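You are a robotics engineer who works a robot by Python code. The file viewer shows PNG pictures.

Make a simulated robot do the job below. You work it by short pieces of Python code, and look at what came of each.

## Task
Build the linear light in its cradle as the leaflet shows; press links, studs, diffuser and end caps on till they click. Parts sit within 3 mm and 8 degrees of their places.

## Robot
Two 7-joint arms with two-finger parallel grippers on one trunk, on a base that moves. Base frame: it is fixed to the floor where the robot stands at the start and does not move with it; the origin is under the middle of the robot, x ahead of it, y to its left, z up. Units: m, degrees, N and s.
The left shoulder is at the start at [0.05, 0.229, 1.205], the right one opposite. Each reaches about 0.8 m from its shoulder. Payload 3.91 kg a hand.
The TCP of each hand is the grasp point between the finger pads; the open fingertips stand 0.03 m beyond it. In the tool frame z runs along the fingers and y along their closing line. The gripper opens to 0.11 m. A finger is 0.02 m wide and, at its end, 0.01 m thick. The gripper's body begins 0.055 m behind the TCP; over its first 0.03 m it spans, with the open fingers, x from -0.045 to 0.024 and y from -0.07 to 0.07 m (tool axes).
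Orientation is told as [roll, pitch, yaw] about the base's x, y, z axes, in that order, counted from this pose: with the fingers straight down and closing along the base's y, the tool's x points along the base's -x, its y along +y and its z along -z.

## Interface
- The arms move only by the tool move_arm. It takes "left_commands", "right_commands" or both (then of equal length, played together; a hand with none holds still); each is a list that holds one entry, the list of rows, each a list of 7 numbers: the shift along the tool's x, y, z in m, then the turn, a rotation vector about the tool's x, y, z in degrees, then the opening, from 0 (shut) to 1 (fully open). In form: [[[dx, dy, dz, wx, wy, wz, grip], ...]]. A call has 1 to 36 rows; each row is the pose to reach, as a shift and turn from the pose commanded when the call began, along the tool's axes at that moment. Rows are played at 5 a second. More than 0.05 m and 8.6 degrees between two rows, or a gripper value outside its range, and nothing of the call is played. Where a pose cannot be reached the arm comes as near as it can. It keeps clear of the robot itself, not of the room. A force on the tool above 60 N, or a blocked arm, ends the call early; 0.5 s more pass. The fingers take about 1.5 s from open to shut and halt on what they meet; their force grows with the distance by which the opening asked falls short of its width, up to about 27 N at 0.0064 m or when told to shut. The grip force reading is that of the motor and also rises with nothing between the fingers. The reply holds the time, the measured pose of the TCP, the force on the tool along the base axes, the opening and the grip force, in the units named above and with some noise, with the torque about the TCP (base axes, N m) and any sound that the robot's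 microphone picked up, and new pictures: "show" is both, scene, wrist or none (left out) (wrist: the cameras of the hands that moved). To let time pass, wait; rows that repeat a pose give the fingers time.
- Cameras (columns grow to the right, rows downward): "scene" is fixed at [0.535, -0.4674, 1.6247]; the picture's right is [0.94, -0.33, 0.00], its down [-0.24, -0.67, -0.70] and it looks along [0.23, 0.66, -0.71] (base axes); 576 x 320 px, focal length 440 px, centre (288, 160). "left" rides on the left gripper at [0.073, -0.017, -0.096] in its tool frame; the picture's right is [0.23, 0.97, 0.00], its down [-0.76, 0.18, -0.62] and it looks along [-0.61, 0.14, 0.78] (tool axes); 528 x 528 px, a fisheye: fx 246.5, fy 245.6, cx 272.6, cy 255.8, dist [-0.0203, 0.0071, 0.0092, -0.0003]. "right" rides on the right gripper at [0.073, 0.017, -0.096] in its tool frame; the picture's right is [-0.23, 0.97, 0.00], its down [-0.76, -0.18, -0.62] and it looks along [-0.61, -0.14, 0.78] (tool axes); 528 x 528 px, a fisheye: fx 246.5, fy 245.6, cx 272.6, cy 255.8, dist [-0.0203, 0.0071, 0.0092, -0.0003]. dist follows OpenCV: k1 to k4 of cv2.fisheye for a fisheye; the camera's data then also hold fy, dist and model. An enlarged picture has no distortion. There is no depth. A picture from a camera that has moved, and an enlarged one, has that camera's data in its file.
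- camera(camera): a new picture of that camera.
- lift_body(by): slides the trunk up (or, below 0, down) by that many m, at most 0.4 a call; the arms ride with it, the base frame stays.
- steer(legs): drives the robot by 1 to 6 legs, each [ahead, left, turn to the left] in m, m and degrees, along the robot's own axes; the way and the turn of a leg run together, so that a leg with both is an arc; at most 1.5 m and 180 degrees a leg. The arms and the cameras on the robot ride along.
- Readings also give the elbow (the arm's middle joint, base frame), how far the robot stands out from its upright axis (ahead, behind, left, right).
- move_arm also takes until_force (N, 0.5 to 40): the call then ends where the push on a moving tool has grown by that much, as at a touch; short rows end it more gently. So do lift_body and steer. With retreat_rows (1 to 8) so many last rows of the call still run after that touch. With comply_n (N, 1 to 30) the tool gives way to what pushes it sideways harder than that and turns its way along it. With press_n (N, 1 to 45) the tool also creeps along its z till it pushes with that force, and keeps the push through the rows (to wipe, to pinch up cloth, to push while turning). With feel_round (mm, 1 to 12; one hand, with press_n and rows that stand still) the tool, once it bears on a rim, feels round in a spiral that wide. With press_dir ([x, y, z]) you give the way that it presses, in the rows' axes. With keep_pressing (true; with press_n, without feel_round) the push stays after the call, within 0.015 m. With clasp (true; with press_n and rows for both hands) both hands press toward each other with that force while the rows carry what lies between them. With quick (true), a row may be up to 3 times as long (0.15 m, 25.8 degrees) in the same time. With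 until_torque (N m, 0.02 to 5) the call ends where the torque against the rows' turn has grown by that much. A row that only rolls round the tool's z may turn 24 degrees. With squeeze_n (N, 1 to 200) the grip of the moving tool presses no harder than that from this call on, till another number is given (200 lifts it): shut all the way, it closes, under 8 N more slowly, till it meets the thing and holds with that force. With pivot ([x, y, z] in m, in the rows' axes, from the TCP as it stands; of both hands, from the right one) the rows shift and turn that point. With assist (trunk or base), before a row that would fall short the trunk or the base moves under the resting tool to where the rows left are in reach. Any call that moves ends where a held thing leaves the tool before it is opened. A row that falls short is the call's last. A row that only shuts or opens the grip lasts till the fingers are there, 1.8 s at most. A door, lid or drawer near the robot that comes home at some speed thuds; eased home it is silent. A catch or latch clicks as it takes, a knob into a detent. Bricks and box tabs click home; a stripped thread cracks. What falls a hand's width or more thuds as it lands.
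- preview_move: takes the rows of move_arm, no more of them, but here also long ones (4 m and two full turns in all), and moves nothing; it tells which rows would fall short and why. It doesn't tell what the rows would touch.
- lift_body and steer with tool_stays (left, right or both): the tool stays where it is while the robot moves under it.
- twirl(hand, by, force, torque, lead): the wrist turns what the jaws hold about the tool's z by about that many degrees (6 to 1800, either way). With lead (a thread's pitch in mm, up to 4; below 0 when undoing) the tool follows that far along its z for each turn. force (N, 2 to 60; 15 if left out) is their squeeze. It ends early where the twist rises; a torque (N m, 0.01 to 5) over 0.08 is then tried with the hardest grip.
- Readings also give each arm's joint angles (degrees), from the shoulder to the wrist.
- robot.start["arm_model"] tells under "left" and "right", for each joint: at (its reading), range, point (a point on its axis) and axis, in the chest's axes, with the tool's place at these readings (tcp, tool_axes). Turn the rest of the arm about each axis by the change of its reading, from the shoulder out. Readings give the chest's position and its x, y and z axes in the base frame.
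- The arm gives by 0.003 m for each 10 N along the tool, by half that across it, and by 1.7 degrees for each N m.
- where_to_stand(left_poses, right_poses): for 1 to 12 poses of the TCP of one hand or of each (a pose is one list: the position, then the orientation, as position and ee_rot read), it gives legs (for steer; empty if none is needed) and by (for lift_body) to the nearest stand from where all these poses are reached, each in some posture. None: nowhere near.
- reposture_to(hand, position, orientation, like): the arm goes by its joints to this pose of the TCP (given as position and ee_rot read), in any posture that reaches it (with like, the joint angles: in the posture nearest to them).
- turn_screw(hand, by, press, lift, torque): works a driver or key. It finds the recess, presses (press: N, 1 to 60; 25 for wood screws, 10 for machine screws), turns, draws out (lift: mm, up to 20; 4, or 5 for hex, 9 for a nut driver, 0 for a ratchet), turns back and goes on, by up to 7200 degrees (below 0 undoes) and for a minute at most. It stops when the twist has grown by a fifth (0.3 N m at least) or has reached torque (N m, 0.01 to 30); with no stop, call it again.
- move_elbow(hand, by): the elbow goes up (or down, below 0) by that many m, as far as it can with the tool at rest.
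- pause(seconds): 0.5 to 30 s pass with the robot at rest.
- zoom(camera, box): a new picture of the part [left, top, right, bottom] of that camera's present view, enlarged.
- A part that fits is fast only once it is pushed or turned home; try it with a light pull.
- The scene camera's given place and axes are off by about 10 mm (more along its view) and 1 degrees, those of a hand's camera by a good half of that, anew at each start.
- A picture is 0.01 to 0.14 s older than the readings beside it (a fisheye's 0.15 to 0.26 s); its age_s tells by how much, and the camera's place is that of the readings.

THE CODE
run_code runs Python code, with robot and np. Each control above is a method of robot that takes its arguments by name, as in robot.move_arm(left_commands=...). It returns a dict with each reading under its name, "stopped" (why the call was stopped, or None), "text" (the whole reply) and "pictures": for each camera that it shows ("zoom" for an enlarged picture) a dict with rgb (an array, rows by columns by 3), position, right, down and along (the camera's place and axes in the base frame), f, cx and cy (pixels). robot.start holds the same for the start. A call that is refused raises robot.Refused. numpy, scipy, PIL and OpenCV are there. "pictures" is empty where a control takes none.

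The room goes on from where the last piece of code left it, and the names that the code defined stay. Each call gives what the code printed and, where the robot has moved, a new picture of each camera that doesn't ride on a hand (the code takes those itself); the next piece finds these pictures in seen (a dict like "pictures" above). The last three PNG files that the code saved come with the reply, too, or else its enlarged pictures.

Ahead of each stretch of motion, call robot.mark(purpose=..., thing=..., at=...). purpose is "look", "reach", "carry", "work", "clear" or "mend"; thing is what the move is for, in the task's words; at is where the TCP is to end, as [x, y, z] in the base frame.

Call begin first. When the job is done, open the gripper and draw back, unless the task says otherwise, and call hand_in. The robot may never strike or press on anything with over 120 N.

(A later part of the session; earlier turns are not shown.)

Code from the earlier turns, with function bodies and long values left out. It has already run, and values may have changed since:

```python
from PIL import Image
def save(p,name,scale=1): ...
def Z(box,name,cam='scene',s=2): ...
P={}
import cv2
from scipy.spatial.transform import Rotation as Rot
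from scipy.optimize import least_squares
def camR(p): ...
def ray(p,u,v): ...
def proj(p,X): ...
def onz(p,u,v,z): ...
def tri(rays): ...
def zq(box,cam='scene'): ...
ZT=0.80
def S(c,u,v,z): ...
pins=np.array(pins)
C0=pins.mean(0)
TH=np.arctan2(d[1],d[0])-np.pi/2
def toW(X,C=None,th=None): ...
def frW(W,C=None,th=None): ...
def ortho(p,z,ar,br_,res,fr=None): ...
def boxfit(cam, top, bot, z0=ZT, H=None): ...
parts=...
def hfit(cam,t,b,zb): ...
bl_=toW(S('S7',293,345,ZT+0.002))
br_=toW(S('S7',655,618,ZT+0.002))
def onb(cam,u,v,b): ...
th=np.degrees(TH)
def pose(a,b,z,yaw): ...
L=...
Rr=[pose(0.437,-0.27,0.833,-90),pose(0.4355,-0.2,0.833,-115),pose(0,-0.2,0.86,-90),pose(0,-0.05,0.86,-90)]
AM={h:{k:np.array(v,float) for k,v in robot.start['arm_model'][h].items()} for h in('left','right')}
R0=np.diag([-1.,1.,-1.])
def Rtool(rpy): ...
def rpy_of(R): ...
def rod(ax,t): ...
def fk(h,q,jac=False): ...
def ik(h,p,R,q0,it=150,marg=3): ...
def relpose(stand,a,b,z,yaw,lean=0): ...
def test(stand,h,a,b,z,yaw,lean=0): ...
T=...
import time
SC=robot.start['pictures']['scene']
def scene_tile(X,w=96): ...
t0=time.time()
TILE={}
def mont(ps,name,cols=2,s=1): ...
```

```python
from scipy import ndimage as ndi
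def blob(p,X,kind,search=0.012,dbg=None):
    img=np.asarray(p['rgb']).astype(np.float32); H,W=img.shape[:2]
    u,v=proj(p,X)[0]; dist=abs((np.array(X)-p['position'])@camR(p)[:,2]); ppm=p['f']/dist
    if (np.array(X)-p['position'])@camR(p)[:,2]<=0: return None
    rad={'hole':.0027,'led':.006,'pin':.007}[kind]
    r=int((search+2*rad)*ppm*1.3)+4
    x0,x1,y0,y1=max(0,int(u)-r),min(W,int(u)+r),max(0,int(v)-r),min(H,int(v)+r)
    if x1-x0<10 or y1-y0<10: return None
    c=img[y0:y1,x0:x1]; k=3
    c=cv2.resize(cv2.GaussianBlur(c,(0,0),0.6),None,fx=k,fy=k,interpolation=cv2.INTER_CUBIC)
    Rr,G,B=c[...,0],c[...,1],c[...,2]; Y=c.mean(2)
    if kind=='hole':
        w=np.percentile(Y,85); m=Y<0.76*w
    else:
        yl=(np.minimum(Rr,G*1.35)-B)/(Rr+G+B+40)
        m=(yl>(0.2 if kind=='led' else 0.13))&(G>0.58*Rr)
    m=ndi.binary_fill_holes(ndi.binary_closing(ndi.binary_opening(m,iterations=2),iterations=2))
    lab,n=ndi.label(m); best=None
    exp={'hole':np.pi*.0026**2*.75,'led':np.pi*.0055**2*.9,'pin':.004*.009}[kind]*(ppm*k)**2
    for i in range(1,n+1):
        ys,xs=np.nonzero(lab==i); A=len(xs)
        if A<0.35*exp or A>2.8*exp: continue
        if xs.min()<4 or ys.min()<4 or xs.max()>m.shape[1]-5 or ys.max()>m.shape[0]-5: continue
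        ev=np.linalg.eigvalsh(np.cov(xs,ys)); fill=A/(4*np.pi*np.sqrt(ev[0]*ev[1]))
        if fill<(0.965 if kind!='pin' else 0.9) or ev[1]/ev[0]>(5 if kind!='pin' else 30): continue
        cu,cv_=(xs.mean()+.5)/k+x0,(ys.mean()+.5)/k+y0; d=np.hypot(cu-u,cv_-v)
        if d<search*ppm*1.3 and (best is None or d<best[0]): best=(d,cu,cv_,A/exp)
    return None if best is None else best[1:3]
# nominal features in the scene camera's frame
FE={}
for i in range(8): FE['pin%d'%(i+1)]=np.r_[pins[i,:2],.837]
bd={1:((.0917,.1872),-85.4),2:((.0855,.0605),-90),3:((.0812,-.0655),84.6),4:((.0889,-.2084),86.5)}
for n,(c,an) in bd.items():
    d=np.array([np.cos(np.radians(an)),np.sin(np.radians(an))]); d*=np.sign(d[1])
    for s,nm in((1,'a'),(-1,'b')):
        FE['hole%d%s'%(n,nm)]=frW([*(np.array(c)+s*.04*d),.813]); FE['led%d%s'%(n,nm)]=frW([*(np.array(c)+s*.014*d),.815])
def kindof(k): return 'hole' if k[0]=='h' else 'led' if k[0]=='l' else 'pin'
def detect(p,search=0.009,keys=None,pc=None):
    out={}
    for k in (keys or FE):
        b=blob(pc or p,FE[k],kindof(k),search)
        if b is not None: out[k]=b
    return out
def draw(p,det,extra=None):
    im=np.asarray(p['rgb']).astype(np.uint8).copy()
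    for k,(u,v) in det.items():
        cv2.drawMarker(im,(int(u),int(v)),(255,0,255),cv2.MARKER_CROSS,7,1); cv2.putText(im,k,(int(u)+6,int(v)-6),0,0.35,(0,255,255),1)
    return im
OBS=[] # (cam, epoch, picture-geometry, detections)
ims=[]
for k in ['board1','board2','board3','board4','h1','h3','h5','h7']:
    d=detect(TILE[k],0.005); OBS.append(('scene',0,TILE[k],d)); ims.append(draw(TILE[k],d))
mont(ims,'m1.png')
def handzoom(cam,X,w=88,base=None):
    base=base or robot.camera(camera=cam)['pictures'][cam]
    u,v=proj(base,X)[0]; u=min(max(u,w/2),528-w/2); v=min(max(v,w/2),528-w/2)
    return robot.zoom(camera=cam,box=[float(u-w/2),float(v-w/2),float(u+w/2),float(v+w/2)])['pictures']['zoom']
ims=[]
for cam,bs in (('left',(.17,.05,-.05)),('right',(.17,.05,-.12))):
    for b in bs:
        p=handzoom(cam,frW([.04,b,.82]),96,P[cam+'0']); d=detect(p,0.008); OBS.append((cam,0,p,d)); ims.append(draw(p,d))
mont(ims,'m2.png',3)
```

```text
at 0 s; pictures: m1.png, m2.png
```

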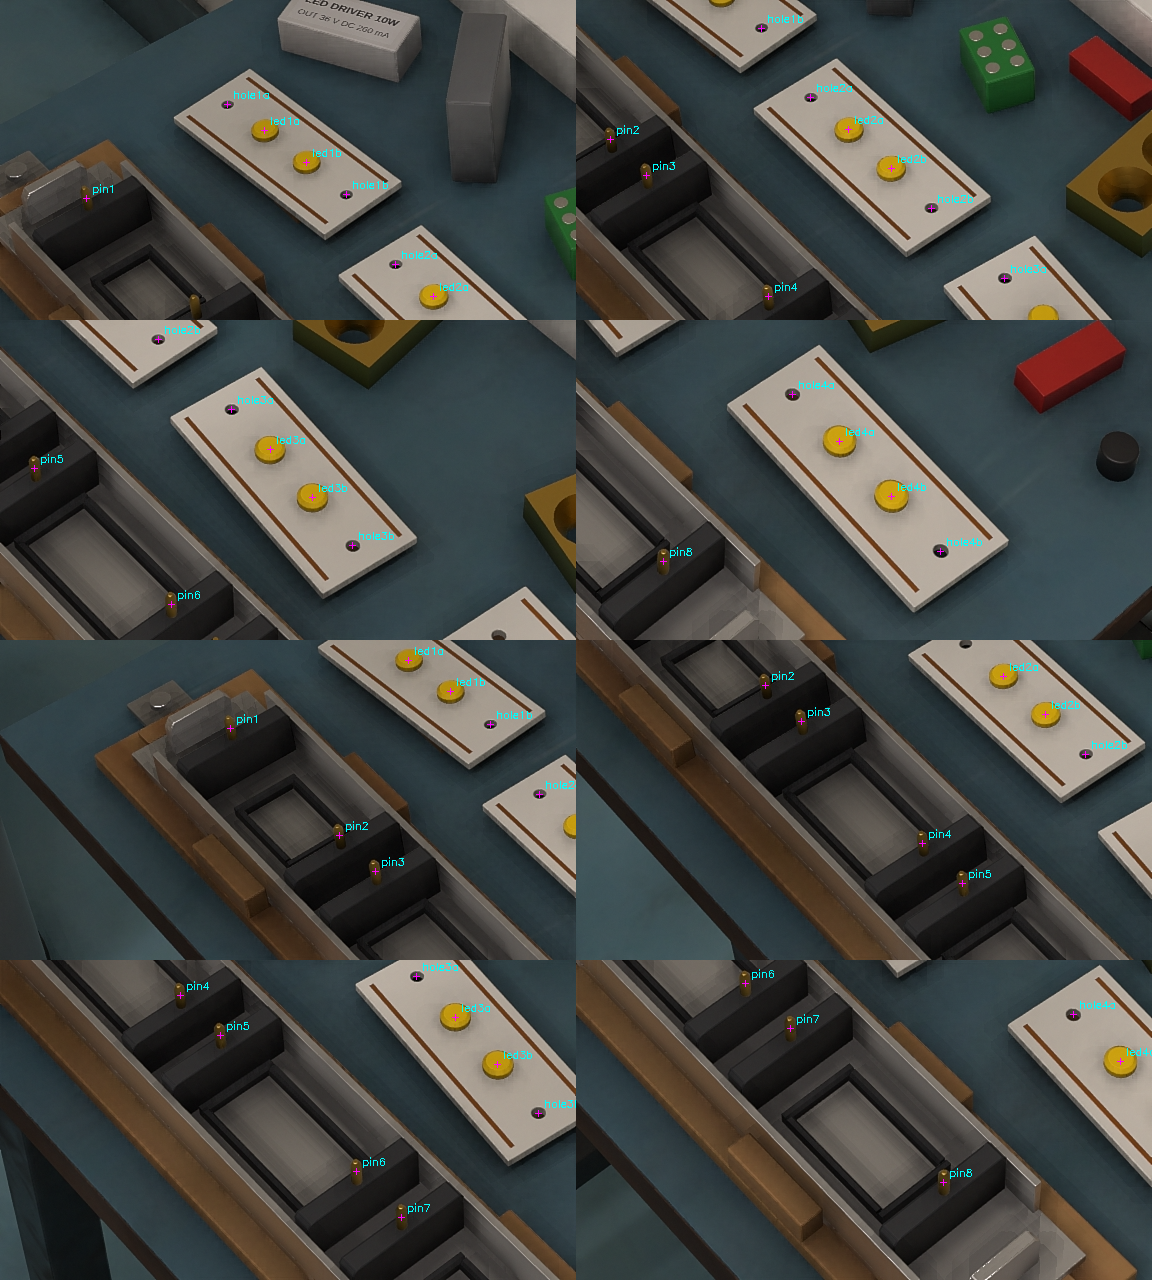

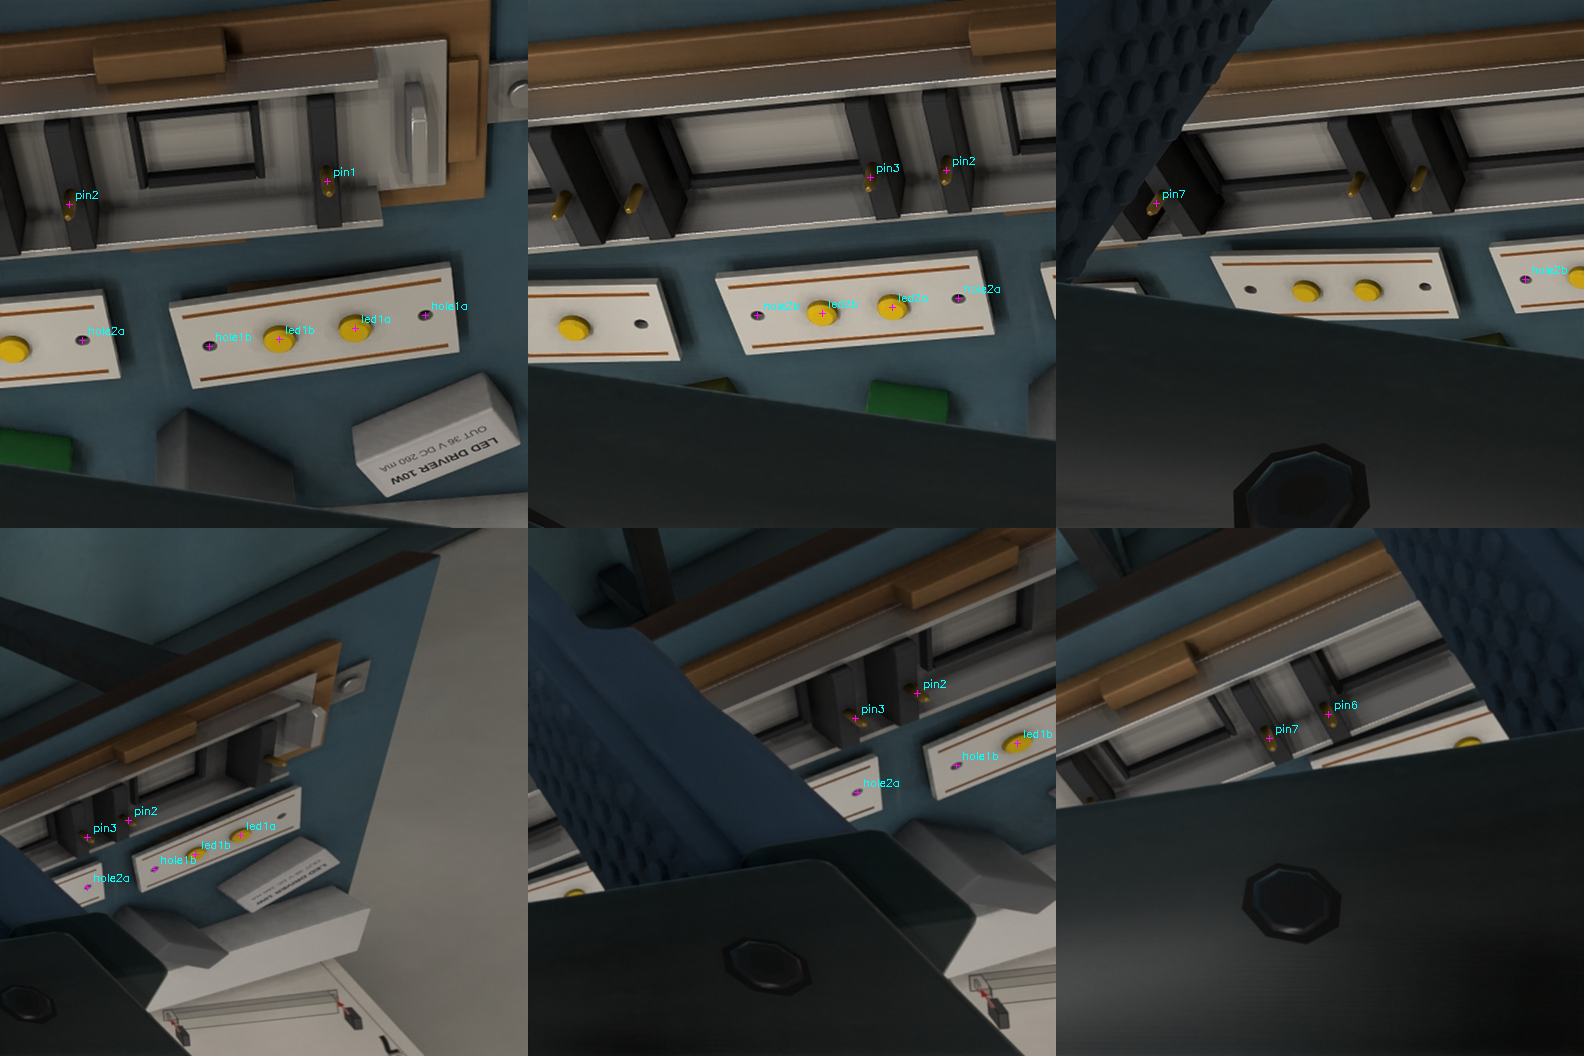

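```python
ST=dict(robot.start); LOG=[]
def upd(r):
    for k,v in r.items():
        if k not in('pictures',): ST[k]=v
    LOG.append(r.get('text','')); return r
def leg_to(a,b,hrel):
    x,y,hd=ST['robot x, y, heading']; tgt=frW([a,b,0])[:2]; dth=np.radians(hrel+np.degrees(TH)-hd)
    d=tgt-np.array([x,y]); ang=-(np.radians(hd)+dth/2); s=np.sinc(dth/2/np.pi)
    d=np.array([[np.cos(ang),-np.sin(ang)],[np.sin(ang),np.cos(ang)]])@d/s
    return [float(d[0]),float(d[1]),float(np.degrees(dth))]
leg=leg_to(-.33,-.05,10); print(leg)
robot.mark(purpose='reach',thing='green terminal block',at=[float(x) for x in frW([.16,.069,.838])])
r=upd(robot.steer(legs=[leg])); print(r['text']); print(toW([*ST['robot x, y, heading'][:2],0]))
for c in ['left','right']:
    p=robot.camera(camera=c)['pictures'][c]; P[c+'1']=p
mont([P['left1'],P['right1']],'m1.png',2,1.5)
```

```text
[0.34687980345279495, -0.11944453951439031, 31.1969828485902]
t: 2.6
left_position: [0.5789, 0.3955, 1.0604]
left_ee_rot: [0.0, 0.1, 31.3]
left_wrist_force: [-0.1, 0.6, -0.4]
left_torque: [0.02, 0.0, 0.0]
left_opening: 0.1104
left_grip_force: 0.1
left_joint angles: [96.3, 58.8, -88.8, 115.7, -84.2, 94.5, -122.8]
left_elbow: [0.3025, 0.5076, 1.2252]
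right_position: [0.7483, 0.1286, 1.0549]
right_ee_rot: [0.0, 0.0, 31.2]
right_wrist_force: [-0.4, -0.1, 0.6]
right_torque: [0.02, 0.02, -0.04]
right_opening: 0.1101
right_grip_force: 0.0
right_joint angles: [75.2, 24.4, -65.3, 106.8, -98.2, 111.3, -102.1]
right_elbow: [0.8177, -0.1448, 1.1396]
trunk travel left (down, up): [-0.425, 0.078]
robot x, y, heading: [0.3601, -0.025, 31.2]
stands out: [0.456, 0.295, 0.545, 0.406]
chest position: [0.3592, -0.0231, 1.2055]
chest axes: [[0.8546, 0.5192, -0.0003], [-0.5192, 0.8546, 0.0001], [0.0003, 0.0001, 1.0]]
[-0.333  -0.0504  0.    ]
at 3 s; pictures: scene, m1.png
```

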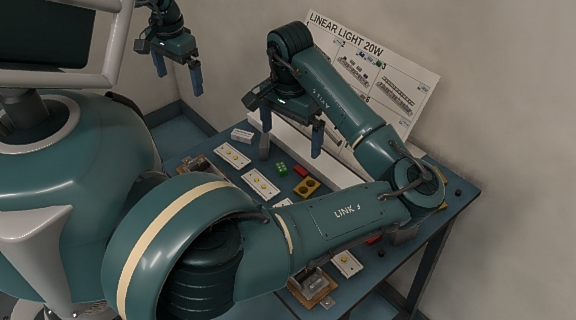

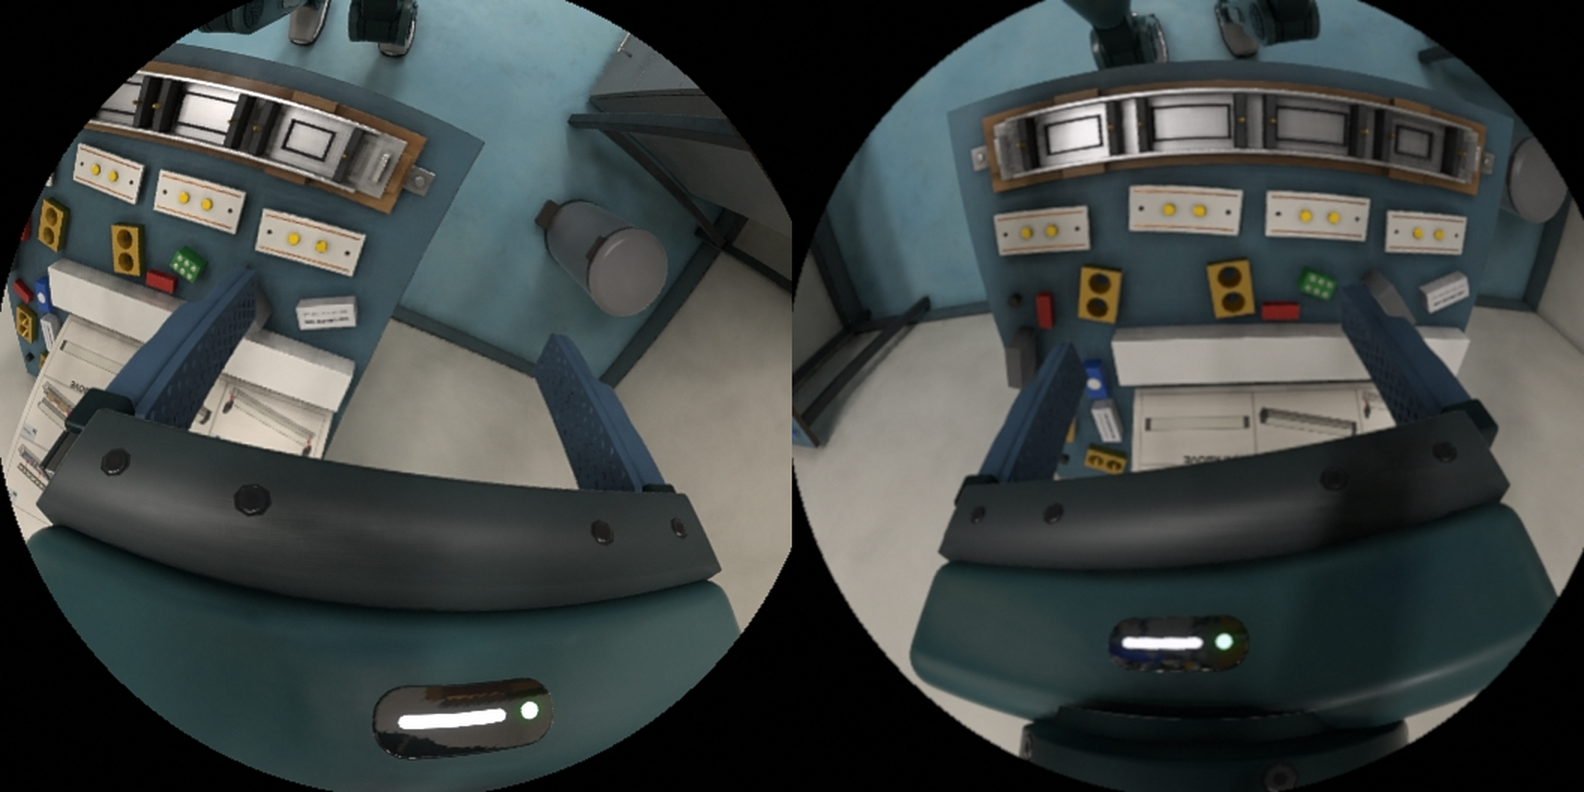

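```python
CAL={c:np.zeros(6) for c in('scene','left','right')}
def cor(p,cam,d=None):
    d=CAL[cam] if d is None else d; R=camR(p); q=dict(p); R2=R@Rot.from_rotvec(d[3:]).as_matrix()
    q['position']=np.array(p['position'],float)+R@d[:3]; q['right'],q['down'],q['along']=R2.T; return q
ims=[]
for cam,bs in (('left',(.17,.06,-.05)),('right',(.17,.06,-.06,-.18))):
    for b in bs:
        p=handzoom(cam,frW([.045,b,.82]),110,P[cam+'1']); d=detect(p,0.009); OBS.append((cam,1,p,d)); ims.append(draw(p,d))
mont(ims,'m2.png',3)
def bundle(sig_odo=0.0003,verbose=True,use=None):
    obs=[o for o in OBS if o[3] and (use is None or use(o))]
    keys=sorted({k for o in obs for k in o[3]}); ki={k:i for i,k in enumerate(keys)}; cams=list(CAL)
    eps=sorted({o[1] for o in obs})
    x0=np.r_[np.concatenate([CAL[c] for c in cams]),np.concatenate([FE[k] for k in keys]),np.zeros(6*len(eps))]
    pre=[(camR(o[2]),np.array(o[2]['position'],float),np.array([ki[k] for k in o[3]]),np.array([ray(o[2],*uv)[1]@camR(o[2]) for uv in o[3].values()])) for o in obs]
    def res(x,split=False):
        D=x[:18].reshape(3,6); X=x[18:18+3*len(keys)].reshape(-1,3); E=x[18+3*len(keys):].reshape(-1,6); out=[]
        for o,(R,pos,idx,dc) in zip(obs,pre):
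            d=D[cams.index(o[0])]; R2=R@Rot.from_rotvec(d[3:]).as_matrix(); p2=pos+R@d[:3]
            if o[0]!='scene':
                e=E[eps.index(o[1])]; p2=p2+e[:3]; R2=Rot.from_rotvec(e[3:]).as_matrix()@R2
            v=(X[idx]-p2)@R2; n=np.linalg.norm(v,axis=1,keepdims=True)
            w=np.array([[0.5 if k[0]=='p' else 1] for k in o[3]])
            out.append((np.cross(v,dc)*(w if not split else 1)/0.00015))
        if split: return out
        pr=[(D[0]/([.01]*3+[.0175]*3)),(D[1]/([.005]*3+[.01]*3)),(D[2]/([.005]*3+[.01]*3)),(E/([sig_odo]*3+[0.0005]*3)).ravel()]
        for kind in 'phl':
            z=np.array([X[ki[k],2] for k in keys if k[0]==kind and k[:3] in('pin','hol','led')]); pr.append((z-z.mean())/0.0001)
        return np.concatenate([o.ravel() for o in out]+pr)
    s=least_squares(res,x0,loss='soft_l1',f_scale=2.0,x_scale=1e-3)
    x=s.x; cov=np.linalg.pinv(s.jac.T@s.jac)
    for i,c in enumerate(cams):
        CAL[c]=x[6*i:6*i+6].copy(); sd=np.sqrt(np.diag(cov)[6*i:6*i+6])
        if verbose: print(c,'mm',(CAL[c][:3]*1e3).round(2),'deg',np.degrees(CAL[c][3:]).round(2),'sd',(sd[:3]*1e3).round(2),np.degrees(sd[3:]).round(2))
    for k in keys: FE[k]=x[18+3*ki[k]:21+3*ki[k]].copy()
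    if verbose:
        for e,v in zip(eps,x[18+3*len(keys):].reshape(-1,6)): print('epoch',e,(v[:3]*1e3).round(2),np.degrees(v[3:]).round(3))
    return obs,[np.linalg.norm(r,axis=1)*0.15 for r in res(x,True)]
obs,rs=bundle()
for o,r in zip(obs,rs): print(o[0],o[1],{k:round(float(e),2) for k,e in zip(o[3],r) if e>0.4},len(r),np.median(r).round(2))
```

```text
scene mm [-12.89  -0.01   3.8 ] deg [-0.05  0.33  1.26] sd [5.64 4.16 6.02] [0.12 0.19 0.2 ]
left mm [ 2.66  4.76 10.79] deg [0.12 0.54 0.08] sd [2.28 2.89 3.54] [0.14 0.19 0.21]
right mm [ 0.19  1.28 -3.96] deg [ 0.46 -0.    0.04] sd [3.43 3.32 4.  ] [0.1  0.17 0.2 ]
epoch 0 [ 0.06 -0.02 -0.08] [-0.007 -0.002 -0.005]
epoch 1 [-0.05  0.01  0.09] [0.005 0.007 0.005]
scene 0 {} 7 0.04
scene 0 {} 9 0.03
scene 0 {} 7 0.02
scene 0 {} 5 0.02
scene 0 {} 7 0.05
scene 0 {} 7 0.06
scene 0 {} 8 0.04
scene 0 {} 5 0.01
left 0 {} 7 0.06
left 0 {} 6 0.09
left 0 {'pin7': 19.41} 2 9.78
right 0 {} 6 0.07
right 0 {} 5 0.05
right 0 {} 2 0.12
left 1 {} 3 0.06
right 1 {} 8 0.05
right 1 {} 12 0.07
right 1 {} 10 0.06
right 1 {} 7 0.04
at 3 s; pictures: m2.png
```

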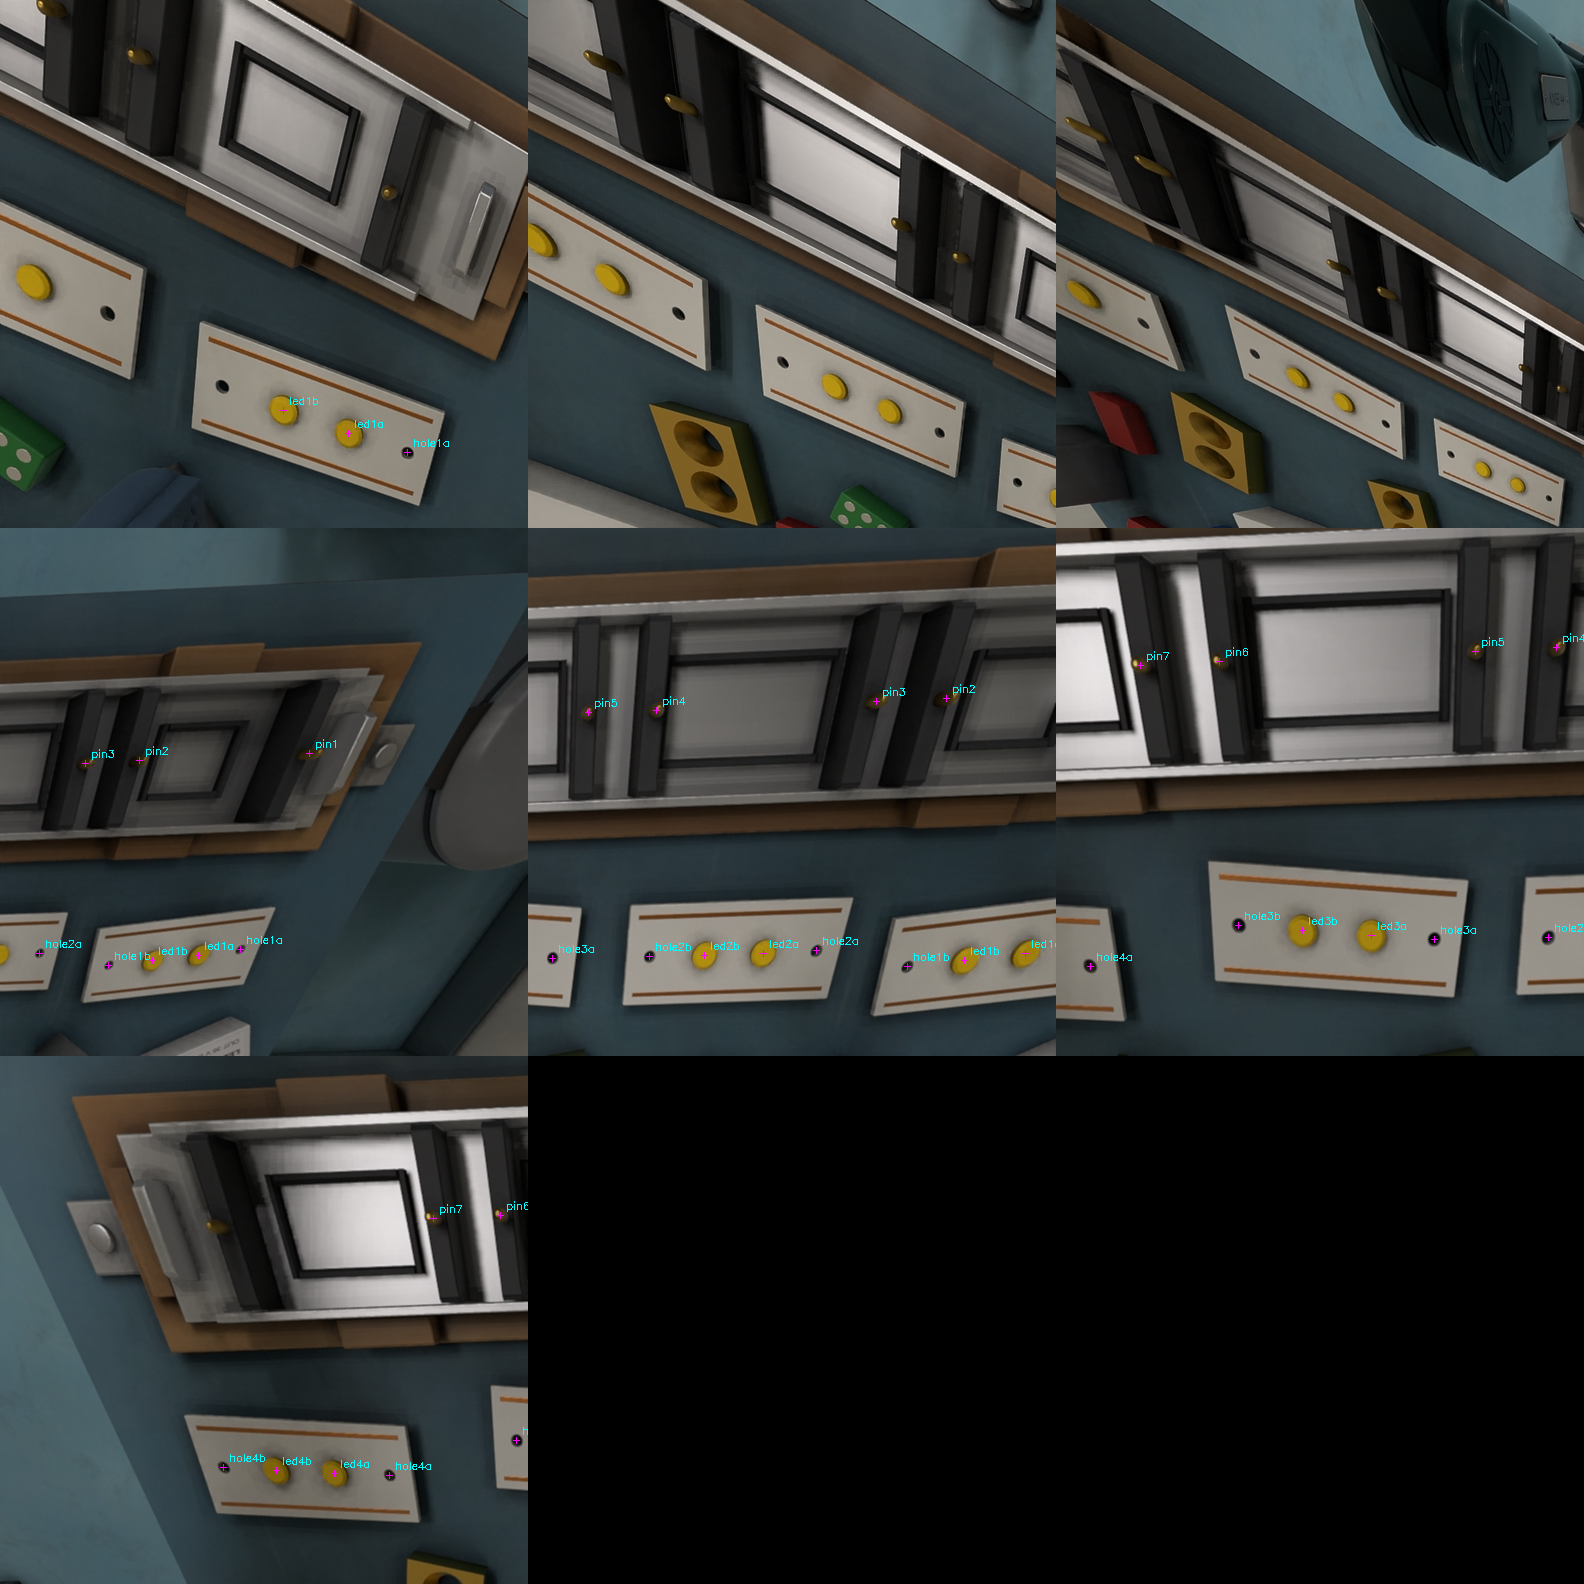

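```python
def redetect(search=0.003):
    for i,o in enumerate(OBS):
        if len(o)==4 and o[1]<100: OBS[i]=(o[0],o[1],o[2],detect(o[2],search,pc=cor(o[2],o[0])))
redetect(); obs,rs=bundle(); print([len(r) for r in rs],max(r.max() for r in rs))
def toolpose(h,st=None):
    st=st or ST; return np.array(st[h+'_position'],float),Rtool(st[h+'_ee_rot'])
for h in('left','right'):
    p,R=toolpose(h); c=P[h+'1']; print(h,(np.array(c['position'])-p)@R,(R.T@camR(c)).T)
FT={}
ims=[]
for h in('left','right'):
    p,R=toolpose(h)
    for s in(-1,1):
        z=handzoom(h,p+R@np.array([0,s*.058,.02]),88,cor(P[h+'1'],h)); FT[h,s]=z
        im=np.asarray(z['rgb']).copy(); im=np.clip((im/255.)**0.6*255,0,255).astype(np.uint8)
        for x in(-.01,.01):
            for y in(.0552,.0652):
                u,v=proj(cor(z,h),p+R@np.array([x,s*y,.03]))[0]; cv2.drawMarker(im,(int(u),int(v)),(255,0,255),cv2.MARKER_CROSS,9,1)
        ims.append(im)
mont(ims,'m1.png',2,1.3)
```

```text
scene mm [-11.18  -0.19   0.52] deg [-0.11  0.35  1.3 ] sd [5.54 4.07 5.93] [0.1  0.19 0.2 ]
left mm [-0.15  4.12 11.44] deg [0.02 0.76 0.14] sd [2.19 2.8  3.49] [0.07 0.17 0.2 ]
right mm [-1.36  2.09 -3.56] deg [ 0.48 -0.03  0.03] sd [3.39 3.31 3.94] [0.09 0.16 0.2 ]
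epoch 0 [ 0.03 -0.03 -0.  ] [-0.003  0.002 -0.001]
epoch 1 [-0.02  0.03  0.  ] [0.004 0.002 0.001]
[7, 9, 7, 5, 7, 7, 8, 5, 7, 10, 8, 6, 5, 2, 8, 11, 12, 8, 12, 10, 8] 0.4375070142427299
left [ 0.0714 -0.0178 -0.0954] [[ 0.2294  0.9733  0.0018]
 [-0.7602  0.1803 -0.6242]
 [-0.6079  0.1418  0.7813]]
right [ 0.0722  0.0182 -0.0969] [[-0.2261  0.9741 -0.0005]
 [-0.7627 -0.1773 -0.622 ]
 [-0.606  -0.1403  0.783 ]]
at 3 s; pictures: m1.png
```

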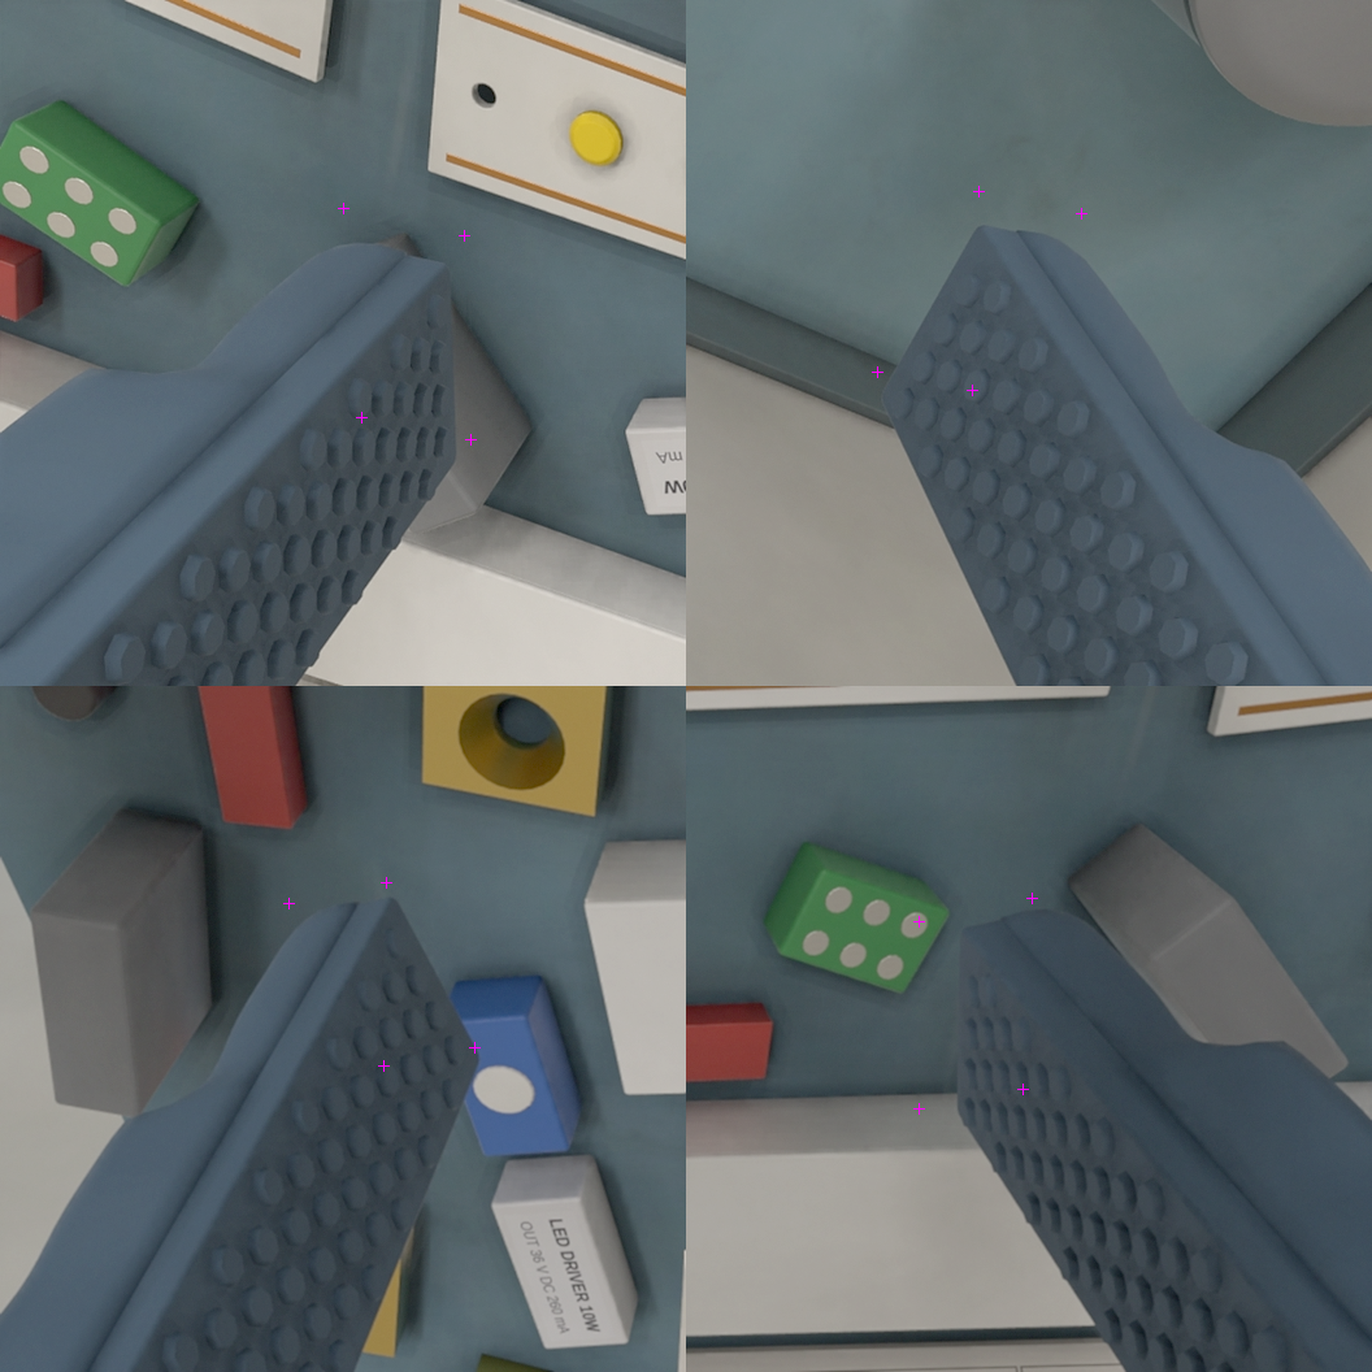

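```python
def mount(h):
    s=-1 if h=='left' else 1
    al=np.array([-0.6078,-s*0.1429,0.7812]); al/=np.linalg.norm(al); rt=np.cross(al,[0,0,1.]); rt/=np.linalg.norm(rt); rt*=np.sign(rt[1]); dn=np.cross(al,rt)
    return np.array([0.0730,s*0.01717,-0.096]),np.array([rt,dn,al]).T
def tool_from_cam(p,h):
    t,Rm=mount(h); R=camR(p)@Rm.T; return np.array(p['position'],float)-R@t,R
for h in('left','right'):
    for e in '01':
        p,R=tool_from_cam(P[h+e],h); print(h,p,rpy_of(R))
FOBS=[] # (hand, pic, (u,v), sx, sy, opening)
for h,s,pts in [('left',-1,[(447,264),(456,465)]),('left',1,[(298,227),(196,400)]),('right',-1,[(393,211),(479,370)]),('right',1,[(279,242),(272,424)])]:
    for sx,(u,v) in zip((1,-1),pts): FOBS.append((h,FT[h,s],(u/1.3,v/1.3),sx,s,ST[h+'_opening']*0+0.1102))
FG=np.array([0.009,0.0004,0.03])
ZOBS=[] # (feature prefix, z, sigma)
def bundle(sig_odo=0.0002,verbose=True,use=None):
    global FG
    obs=[o for o in OBS if o[3] and (use is None or use(o))]
    keys=sorted({k for o in obs for k in o[3]}); ki={k:i for i,k in enumerate(keys)}; cams=list(CAL)
    eps=sorted({o[1] for o in obs}); nk=len(keys)
    x0=np.r_[np.concatenate([CAL[c] for c in cams]),np.concatenate([FE[k] for k in keys]),np.zeros(6*len(eps)),FG]
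    pre=[(camR(o[2]),np.array(o[2]['position'],float),np.array([ki[k] for k in o[3]]),np.array([ray(o[2],*uv)[1]@camR(o[2]) for uv in o[3].values()]),np.array([[0.5 if k[0]=='p' else 1] for k in o[3]])) for o in obs]
    fpre=[(cams.index(h),*mount(h),ray(p,*uv)[1]@camR(p),sx,sy,op) for h,p,uv,sx,sy,op in FOBS]
    def res(x,split=False):
        D=x[:18].reshape(3,6); X=x[18:18+3*nk].reshape(-1,3); E=x[18+3*nk:-3].reshape(-1,6); g=x[-3:]; out=[]
        DR=Rot.from_rotvec(D[:,3:]).as_matrix(); ER=Rot.from_rotvec(E[:,3:]).as_matrix()
        for o,(R,pos,idx,dc,w) in zip(obs,pre):
            ci=cams.index(o[0]); R2=R@DR[ci]; p2=pos+R@D[ci,:3]
            if o[0]!='scene':
                ei=eps.index(o[1]); p2=p2+E[ei,:3]; R2=ER[ei]@R2
            out.append(np.cross((X[idx]-p2)@R2,dc)*(w if not split else 1)/0.00015)
        fr=[np.cross((np.array([sx*g[0],sy*(op/2+g[1]),g[2]])-t-Rm@D[ci,:3])@(Rm@DR[ci]),dc)/0.0002 for ci,t,Rm,dc,sx,sy,op in fpre]
        if split: return out,fr
        pr=[(D[0]/([.01]*3+[.0175]*3)),(D[1]/([.005]*3+[.01]*3)),(D[2]/([.005]*3+[.01]*3)),(E/([sig_odo]*3+[0.0004]*3)).ravel(),(g-[.009,.0004,.03])/[.002,.0005,.0007]]
        for kind in ('pin','hol','led'):
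            z=np.array([X[ki[k],2] for k in keys if k[:3]==kind]); pr.append((z-z.mean())/0.0001)
            for kk,zz,sg in ZOBS:
                if kk==kind: pr.append([(z.mean()-zz)/sg])
        return np.concatenate([o.ravel() for o in out]+fr+pr)
    s=least_squares(res,x0,loss='soft_l1',f_scale=2.0,x_scale=1e-3)
    x=s.x; cov=np.linalg.pinv(s.jac.T@s.jac); FG=x[-3:].copy()
    for i,c in enumerate(cams):
        CAL[c]=x[6*i:6*i+6].copy(); sd=np.sqrt(np.diag(cov)[6*i:6*i+6])
        if verbose: print(c,'mm',(CAL[c][:3]*1e3).round(2),'deg',np.degrees(CAL[c][3:]).round(2),'sd',(sd[:3]*1e3).round(2),np.degrees(sd[3:]).round(2))
    for k in keys: FE[k]=x[18+3*ki[k]:21+3*ki[k]].copy()
    out,fr=res(x,True)
    if verbose:
        print('finger',FG,(np.linalg.norm(fr,axis=1)*0.2).round(2),'max res',max(np.linalg.norm(r,axis=1).max()*.15 for r in out).round(2))
        E=x[18+3*nk:-3].reshape(-1,6); print('epoch shifts mm',(np.linalg.norm(E[:,:3],axis=1)*1e3).round(2))
    return obs,[np.linalg.norm(r,axis=1)*0.15 for r in out]
obs,rs=bundle()
def setW():
    global C0,TH
    Pn=np.array([FE['pin%d'%i] for i in range(1,9)]); C0=Pn.mean(0); d=np.linalg.svd(Pn[:,:2]-C0[:2])[2][0]; d*=np.sign(d[1]); TH=np.arctan2(d[1],d[0])-np.pi/2
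    print('C0',C0,'TH',np.degrees(TH)); return toW(Pn)
print(setW())
for k in FE:
    if k[0]!='p': print(k,toW(FE[k]))
```

```text
left [0.4061 0.2439 1.0603] [-0.0314  0.0042  0.0824]
left [0.5807 0.3957 1.0598] [-0.1033  0.0864 31.3297]
right [ 0.411  -0.0704  1.0554] [ 0.0324 -0.0035  0.0156]
right [0.7481 0.1301 1.0556] [ 0.0652  0.1615 31.3643]
scene mm [-7.68  1.44  1.68] deg [-0.16  0.25  1.19] sd [1.52 1.71 1.31] [0.09 0.07 0.06]
left mm [-0.9   1.77 15.26] deg [-0.01  0.81  0.01] sd [0.17 0.49 1.08] [0.06 0.05 0.04]
right mm [-2.08  1.41  0.82] deg [ 0.53  0.03 -0.1 ] sd [0.17 0.51 1.17] [0.07 0.05 0.04]
finger [0.0095 0.     0.0299] [0.15 0.34 0.12 0.11 0.16 0.14 0.13 0.29] max res 0.45
epoch shifts mm [0.12 0.11]
C0 [0.6462 0.1413 0.837 ] TH 20.042875177560934
[[-0.0001  0.1977  0.837 ]
 [ 0.      0.1178  0.837 ]
 [ 0.      0.0928  0.837 ]
 [ 0.      0.0125  0.837 ]
 [-0.     -0.0124  0.837 ]
 [ 0.     -0.0928  0.837 ]
 [ 0.     -0.1177  0.837 ]
 [-0.     -0.1978  0.837 ]]
hole1a [0.0898 0.2311 0.8091]
led1a [0.092  0.2052 0.8107]
hole1b [0.0964 0.1513 0.8091]
led1b [0.0943 0.1773 0.8107]
hole2a [0.0879 0.105  0.809 ]
led2a [0.088  0.079  0.8107]
hole2b [0.0879 0.025  0.809 ]
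led2b [0.088  0.051  0.8107]
hole3a [ 0.0871 -0.022   0.8091]
led3a [ 0.0846 -0.0479  0.8107]
hole3b [ 0.0794 -0.1017  0.8091]
led3b [ 0.0819 -0.0758  0.8107]
hole4a [ 0.0928 -0.1664  0.8091]
led4a [ 0.0908 -0.1924  0.8107]
hole4b [ 0.0867 -0.2463  0.8091]
led4b [ 0.0887 -0.2203  0.8107]
at 3 s; pictures: none, as the robot has not moved
```

```python
def box_edges(c,R,L,W,H):
    # c: centre, R: columns = long, wide, up ; returns edges with the normals of their two faces
    h=np.array([L,W,H])/2; E=[]
    for ax in range(3):
        i,j=[k for k in range(3) if k!=ax]
        for si in(-1,1):
            for sj in(-1,1):
                o=np.zeros(3); o[i]=si*h[i]; o[j]=sj*h[j]; d=np.zeros(3); d[ax]=h[ax]
                E.append((c+R@(o-d),c+R@(o+d),R[:,i]*si,R[:,j]*sj))
    return E
def Rz(deg): return Rot.from_euler('z',deg,degrees=True).as_matrix()
def prep(p):
    if '_g' not in p:
        im=np.asarray(p['rgb']).astype(np.float32); p['_g']=cv2.GaussianBlur(np.sqrt(im+4)*12,(0,0),0.9)
    return p['_g']
def edgefit(model,x0,pics,free,searches=(0.002,0.001,0.0006,0.0004),n=14,prior=None,mask=None,thr=2.0,show=None,sil=False):
    x=np.array(x0,float); free=list(free); ts=np.linspace(.12,.88,n)
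    for sr in searches:
        E=model(x); M=[]
        for pi,p in enumerate(pics):
            g=prep(p); H,W=g.shape[:2]
            for ei,(A,B,n1,n2) in enumerate(E):
                v=p['position']-(A+B)/2; v/=np.linalg.norm(v)
                if n1 is not None:
                    f1,f2=n1@v,n2@v
                    if max(f1,f2)<0.05: continue
                    if min(f1,f2)>-0.02 and (sil or min(f1,f2)<0.15): continue
                X=A+np.outer(ts,B-A); dep=(X-p['position'])@camR(p)[:,2]
                if dep.min()<0.02: continue
                uv=proj(p,X); d=uv[-1]-uv[0]
                if np.linalg.norm(d)<6: continue
                d/=np.linalg.norm(d); nr=np.array([-d[1],d[0]])
                for t,q,Xq,de in zip(ts,uv,X,dep):
                    ppm=p['f']/de; r=max(2.5,sr*ppm); s=np.arange(-r-1,r+1.01,0.25)
                    if not(r+3<q[0]<W-r-3 and r+3<q[1]<H-r-3): continue
                    if mask is not None and not mask(p,Xq): continue
                    pts=(q+np.outer(s,nr))[None]+np.array([-2,-1,0,1,2])[:,None,None]*d-0.5
                    pr=cv2.remap(g,pts[...,0].astype(np.float32),pts[...,1].astype(np.float32),cv2.INTER_LINEAR).mean(0)
                    gr=np.linalg.norm(pr[6:]-pr[:-6],axis=1)/1.5; ss=s[3:-3]; k=np.argmax(gr*(1-0.3*(ss/r)**2))
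                    if gr[k]<thr or k in(0,len(gr)-1): continue
                    lo,hi=max(0,k-6),min(len(gr),k+7); w=np.clip(gr[lo:hi]-0.7*gr[k],0,None)
                    M.append((pi,ei,t,*(q+nr*(w@ss[lo:hi]/w.sum())),*nr,ppm))
        M=np.array(M)
        def res(y):
            xx=x.copy(); xx[free]=y; E=model(xx); A=np.array([e[0] for e in E]); B=np.array([e[1] for e in E]); r=np.zeros(len(M))
            for pi,p in enumerate(pics):
                m=M[:,0]==pi
                if m.any():
                    ei=M[m,1].astype(int); uv=proj(p,A[ei]+M[m,2:3]*(B[ei]-A[ei])); r[m]=((uv-M[m,3:5])*M[m,5:7]).sum(1)/M[m,7]/0.00015
            return np.r_[r,prior(xx)] if prior else r
        s=least_squares(res,x[free],loss='cauchy',f_scale=max(1,sr/0.0005),x_scale='jac'); x[free]=s.x
    r=res(s.x)[:len(M)]; ims=[]
    for pi,p in enumerate(pics):
        im=np.clip((np.asarray(p['rgb'])/255.)**0.7*255,0,255).astype(np.uint8).copy()
        for A,B,n1,n2 in model(x):
            v=p['position']-(A+B)/2
            if n1 is None or max(n1@v,n2@v)>0:
                uv=(proj(p,[A,B])-0.5)*16; cv2.line(im,tuple(int(t) for t in uv[0]),tuple(int(t) for t in uv[1]),(0,255,255),1,cv2.LINE_AA,4)
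        for m,e in zip(M,r):
            if m[0]==pi: cv2.circle(im,(int(m[3]),int(m[4])),1,(255,0,255) if abs(e)>3 else (0,255,0),-1)
        ims.append(im)
    return x,dict(n=len(M),inl=float((abs(r)<3).mean()),med=float(np.median(abs(r))*0.15),ims=ims)
def boxmodel(x): # a,b,z0,ang,L,W,H  (work frame)
    return box_edges(frW([x[0],x[1],x[2]+x[6]/2]),Rz(x[3]+np.degrees(TH)),x[4],x[5],x[6])
def crop(im,p,X,w=200):
    u,v=proj(p,X)[0]; im=cv2.copyMakeBorder(im,w,w,w,w,cv2.BORDER_CONSTANT); u=int(np.clip(u,0,im.shape[1]-2*w))+w; v=int(np.clip(v,0,im.shape[0]-2*w))+w
    return im[v-w//2:v+w//2,u-w//2:u+w//2]
# carry the first estimates over to the corrected scene camera
C_old=np.array([0.6523,0.1424]); TH_old=np.radians(21.197); ZT=0.797
PT={}
for k,v in parts.items():
    X=frW([*v['c'],0.8+v['H']],C_old,TH_old); uv=proj(SC,X)[0]; w=toW(onz(cor(SC,'scene'),*uv,ZT+v['H']))
    PT[k]=np.array([w[0],w[1],ZT,v['ang'],v['L'],v['W'],v['H']])
HP={}; ims=[]
for k in ['green','drv1','link1','ref1','ref2','link2','blue','drv2']:
    X=frW([PT[k][0],PT[k][1],ZT+.01]); pics=[cor(TILE[k],'scene')]
    for h in (('left','right') if k in('green','drv1','link1','ref1') else ('right',)):
        HP[k,h]=handzoom(h,X,88,cor(P[h+'1'],h)); pics.append(cor(HP[k,h],h))
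    x,inf=edgefit(boxmodel,PT[k],pics,range(7),searches=(0.003,0.002,0.001,0.0006,0.0004)); PT[k]=x
    print(k,(x*[1e3,1e3,1e3,1,1e3,1e3,1e3]).round(2),inf['n'],round(inf['inl'],2),round(inf['med'],3))
    ims+=[crop(im,p,X,260) for im,p in zip(inf['ims'],pics)]
mont(ims,'m1.png',6)
```

```text
green [159.69  69.36 797.59  69.59  33.59  21.59  19.19] 372 0.91 0.115
drv1 [159.77 234.29 798.17 -62.85  59.59  25.65  18.7 ] 378 0.96 0.083
link1 [193.95  33.75 797.59 -89.11  38.76  15.79  11.6 ] 348 0.97 0.101
ref1 [166.63 -19.   797.39   8.22  58.12  40.13  13.86] 336 0.93 0.054
ref2 [ 166.33 -155.13  797.49  -14.7    58.14   39.89   13.93] 213 0.97 0.047
link2 [ 181.39 -222.24  797.58   -8.68   38.78   15.77   11.5 ] 252 0.97 0.103
blue [ 276.98 -179.99  797.66    3.45   45.75   23.58   18.93] 239 0.9 0.089
drv2 [ 347.51 -178.11  797.35    3.59   59.65   25.66   18.81] 248 0.96 0.113
at 3 s; pictures: m1.png
```

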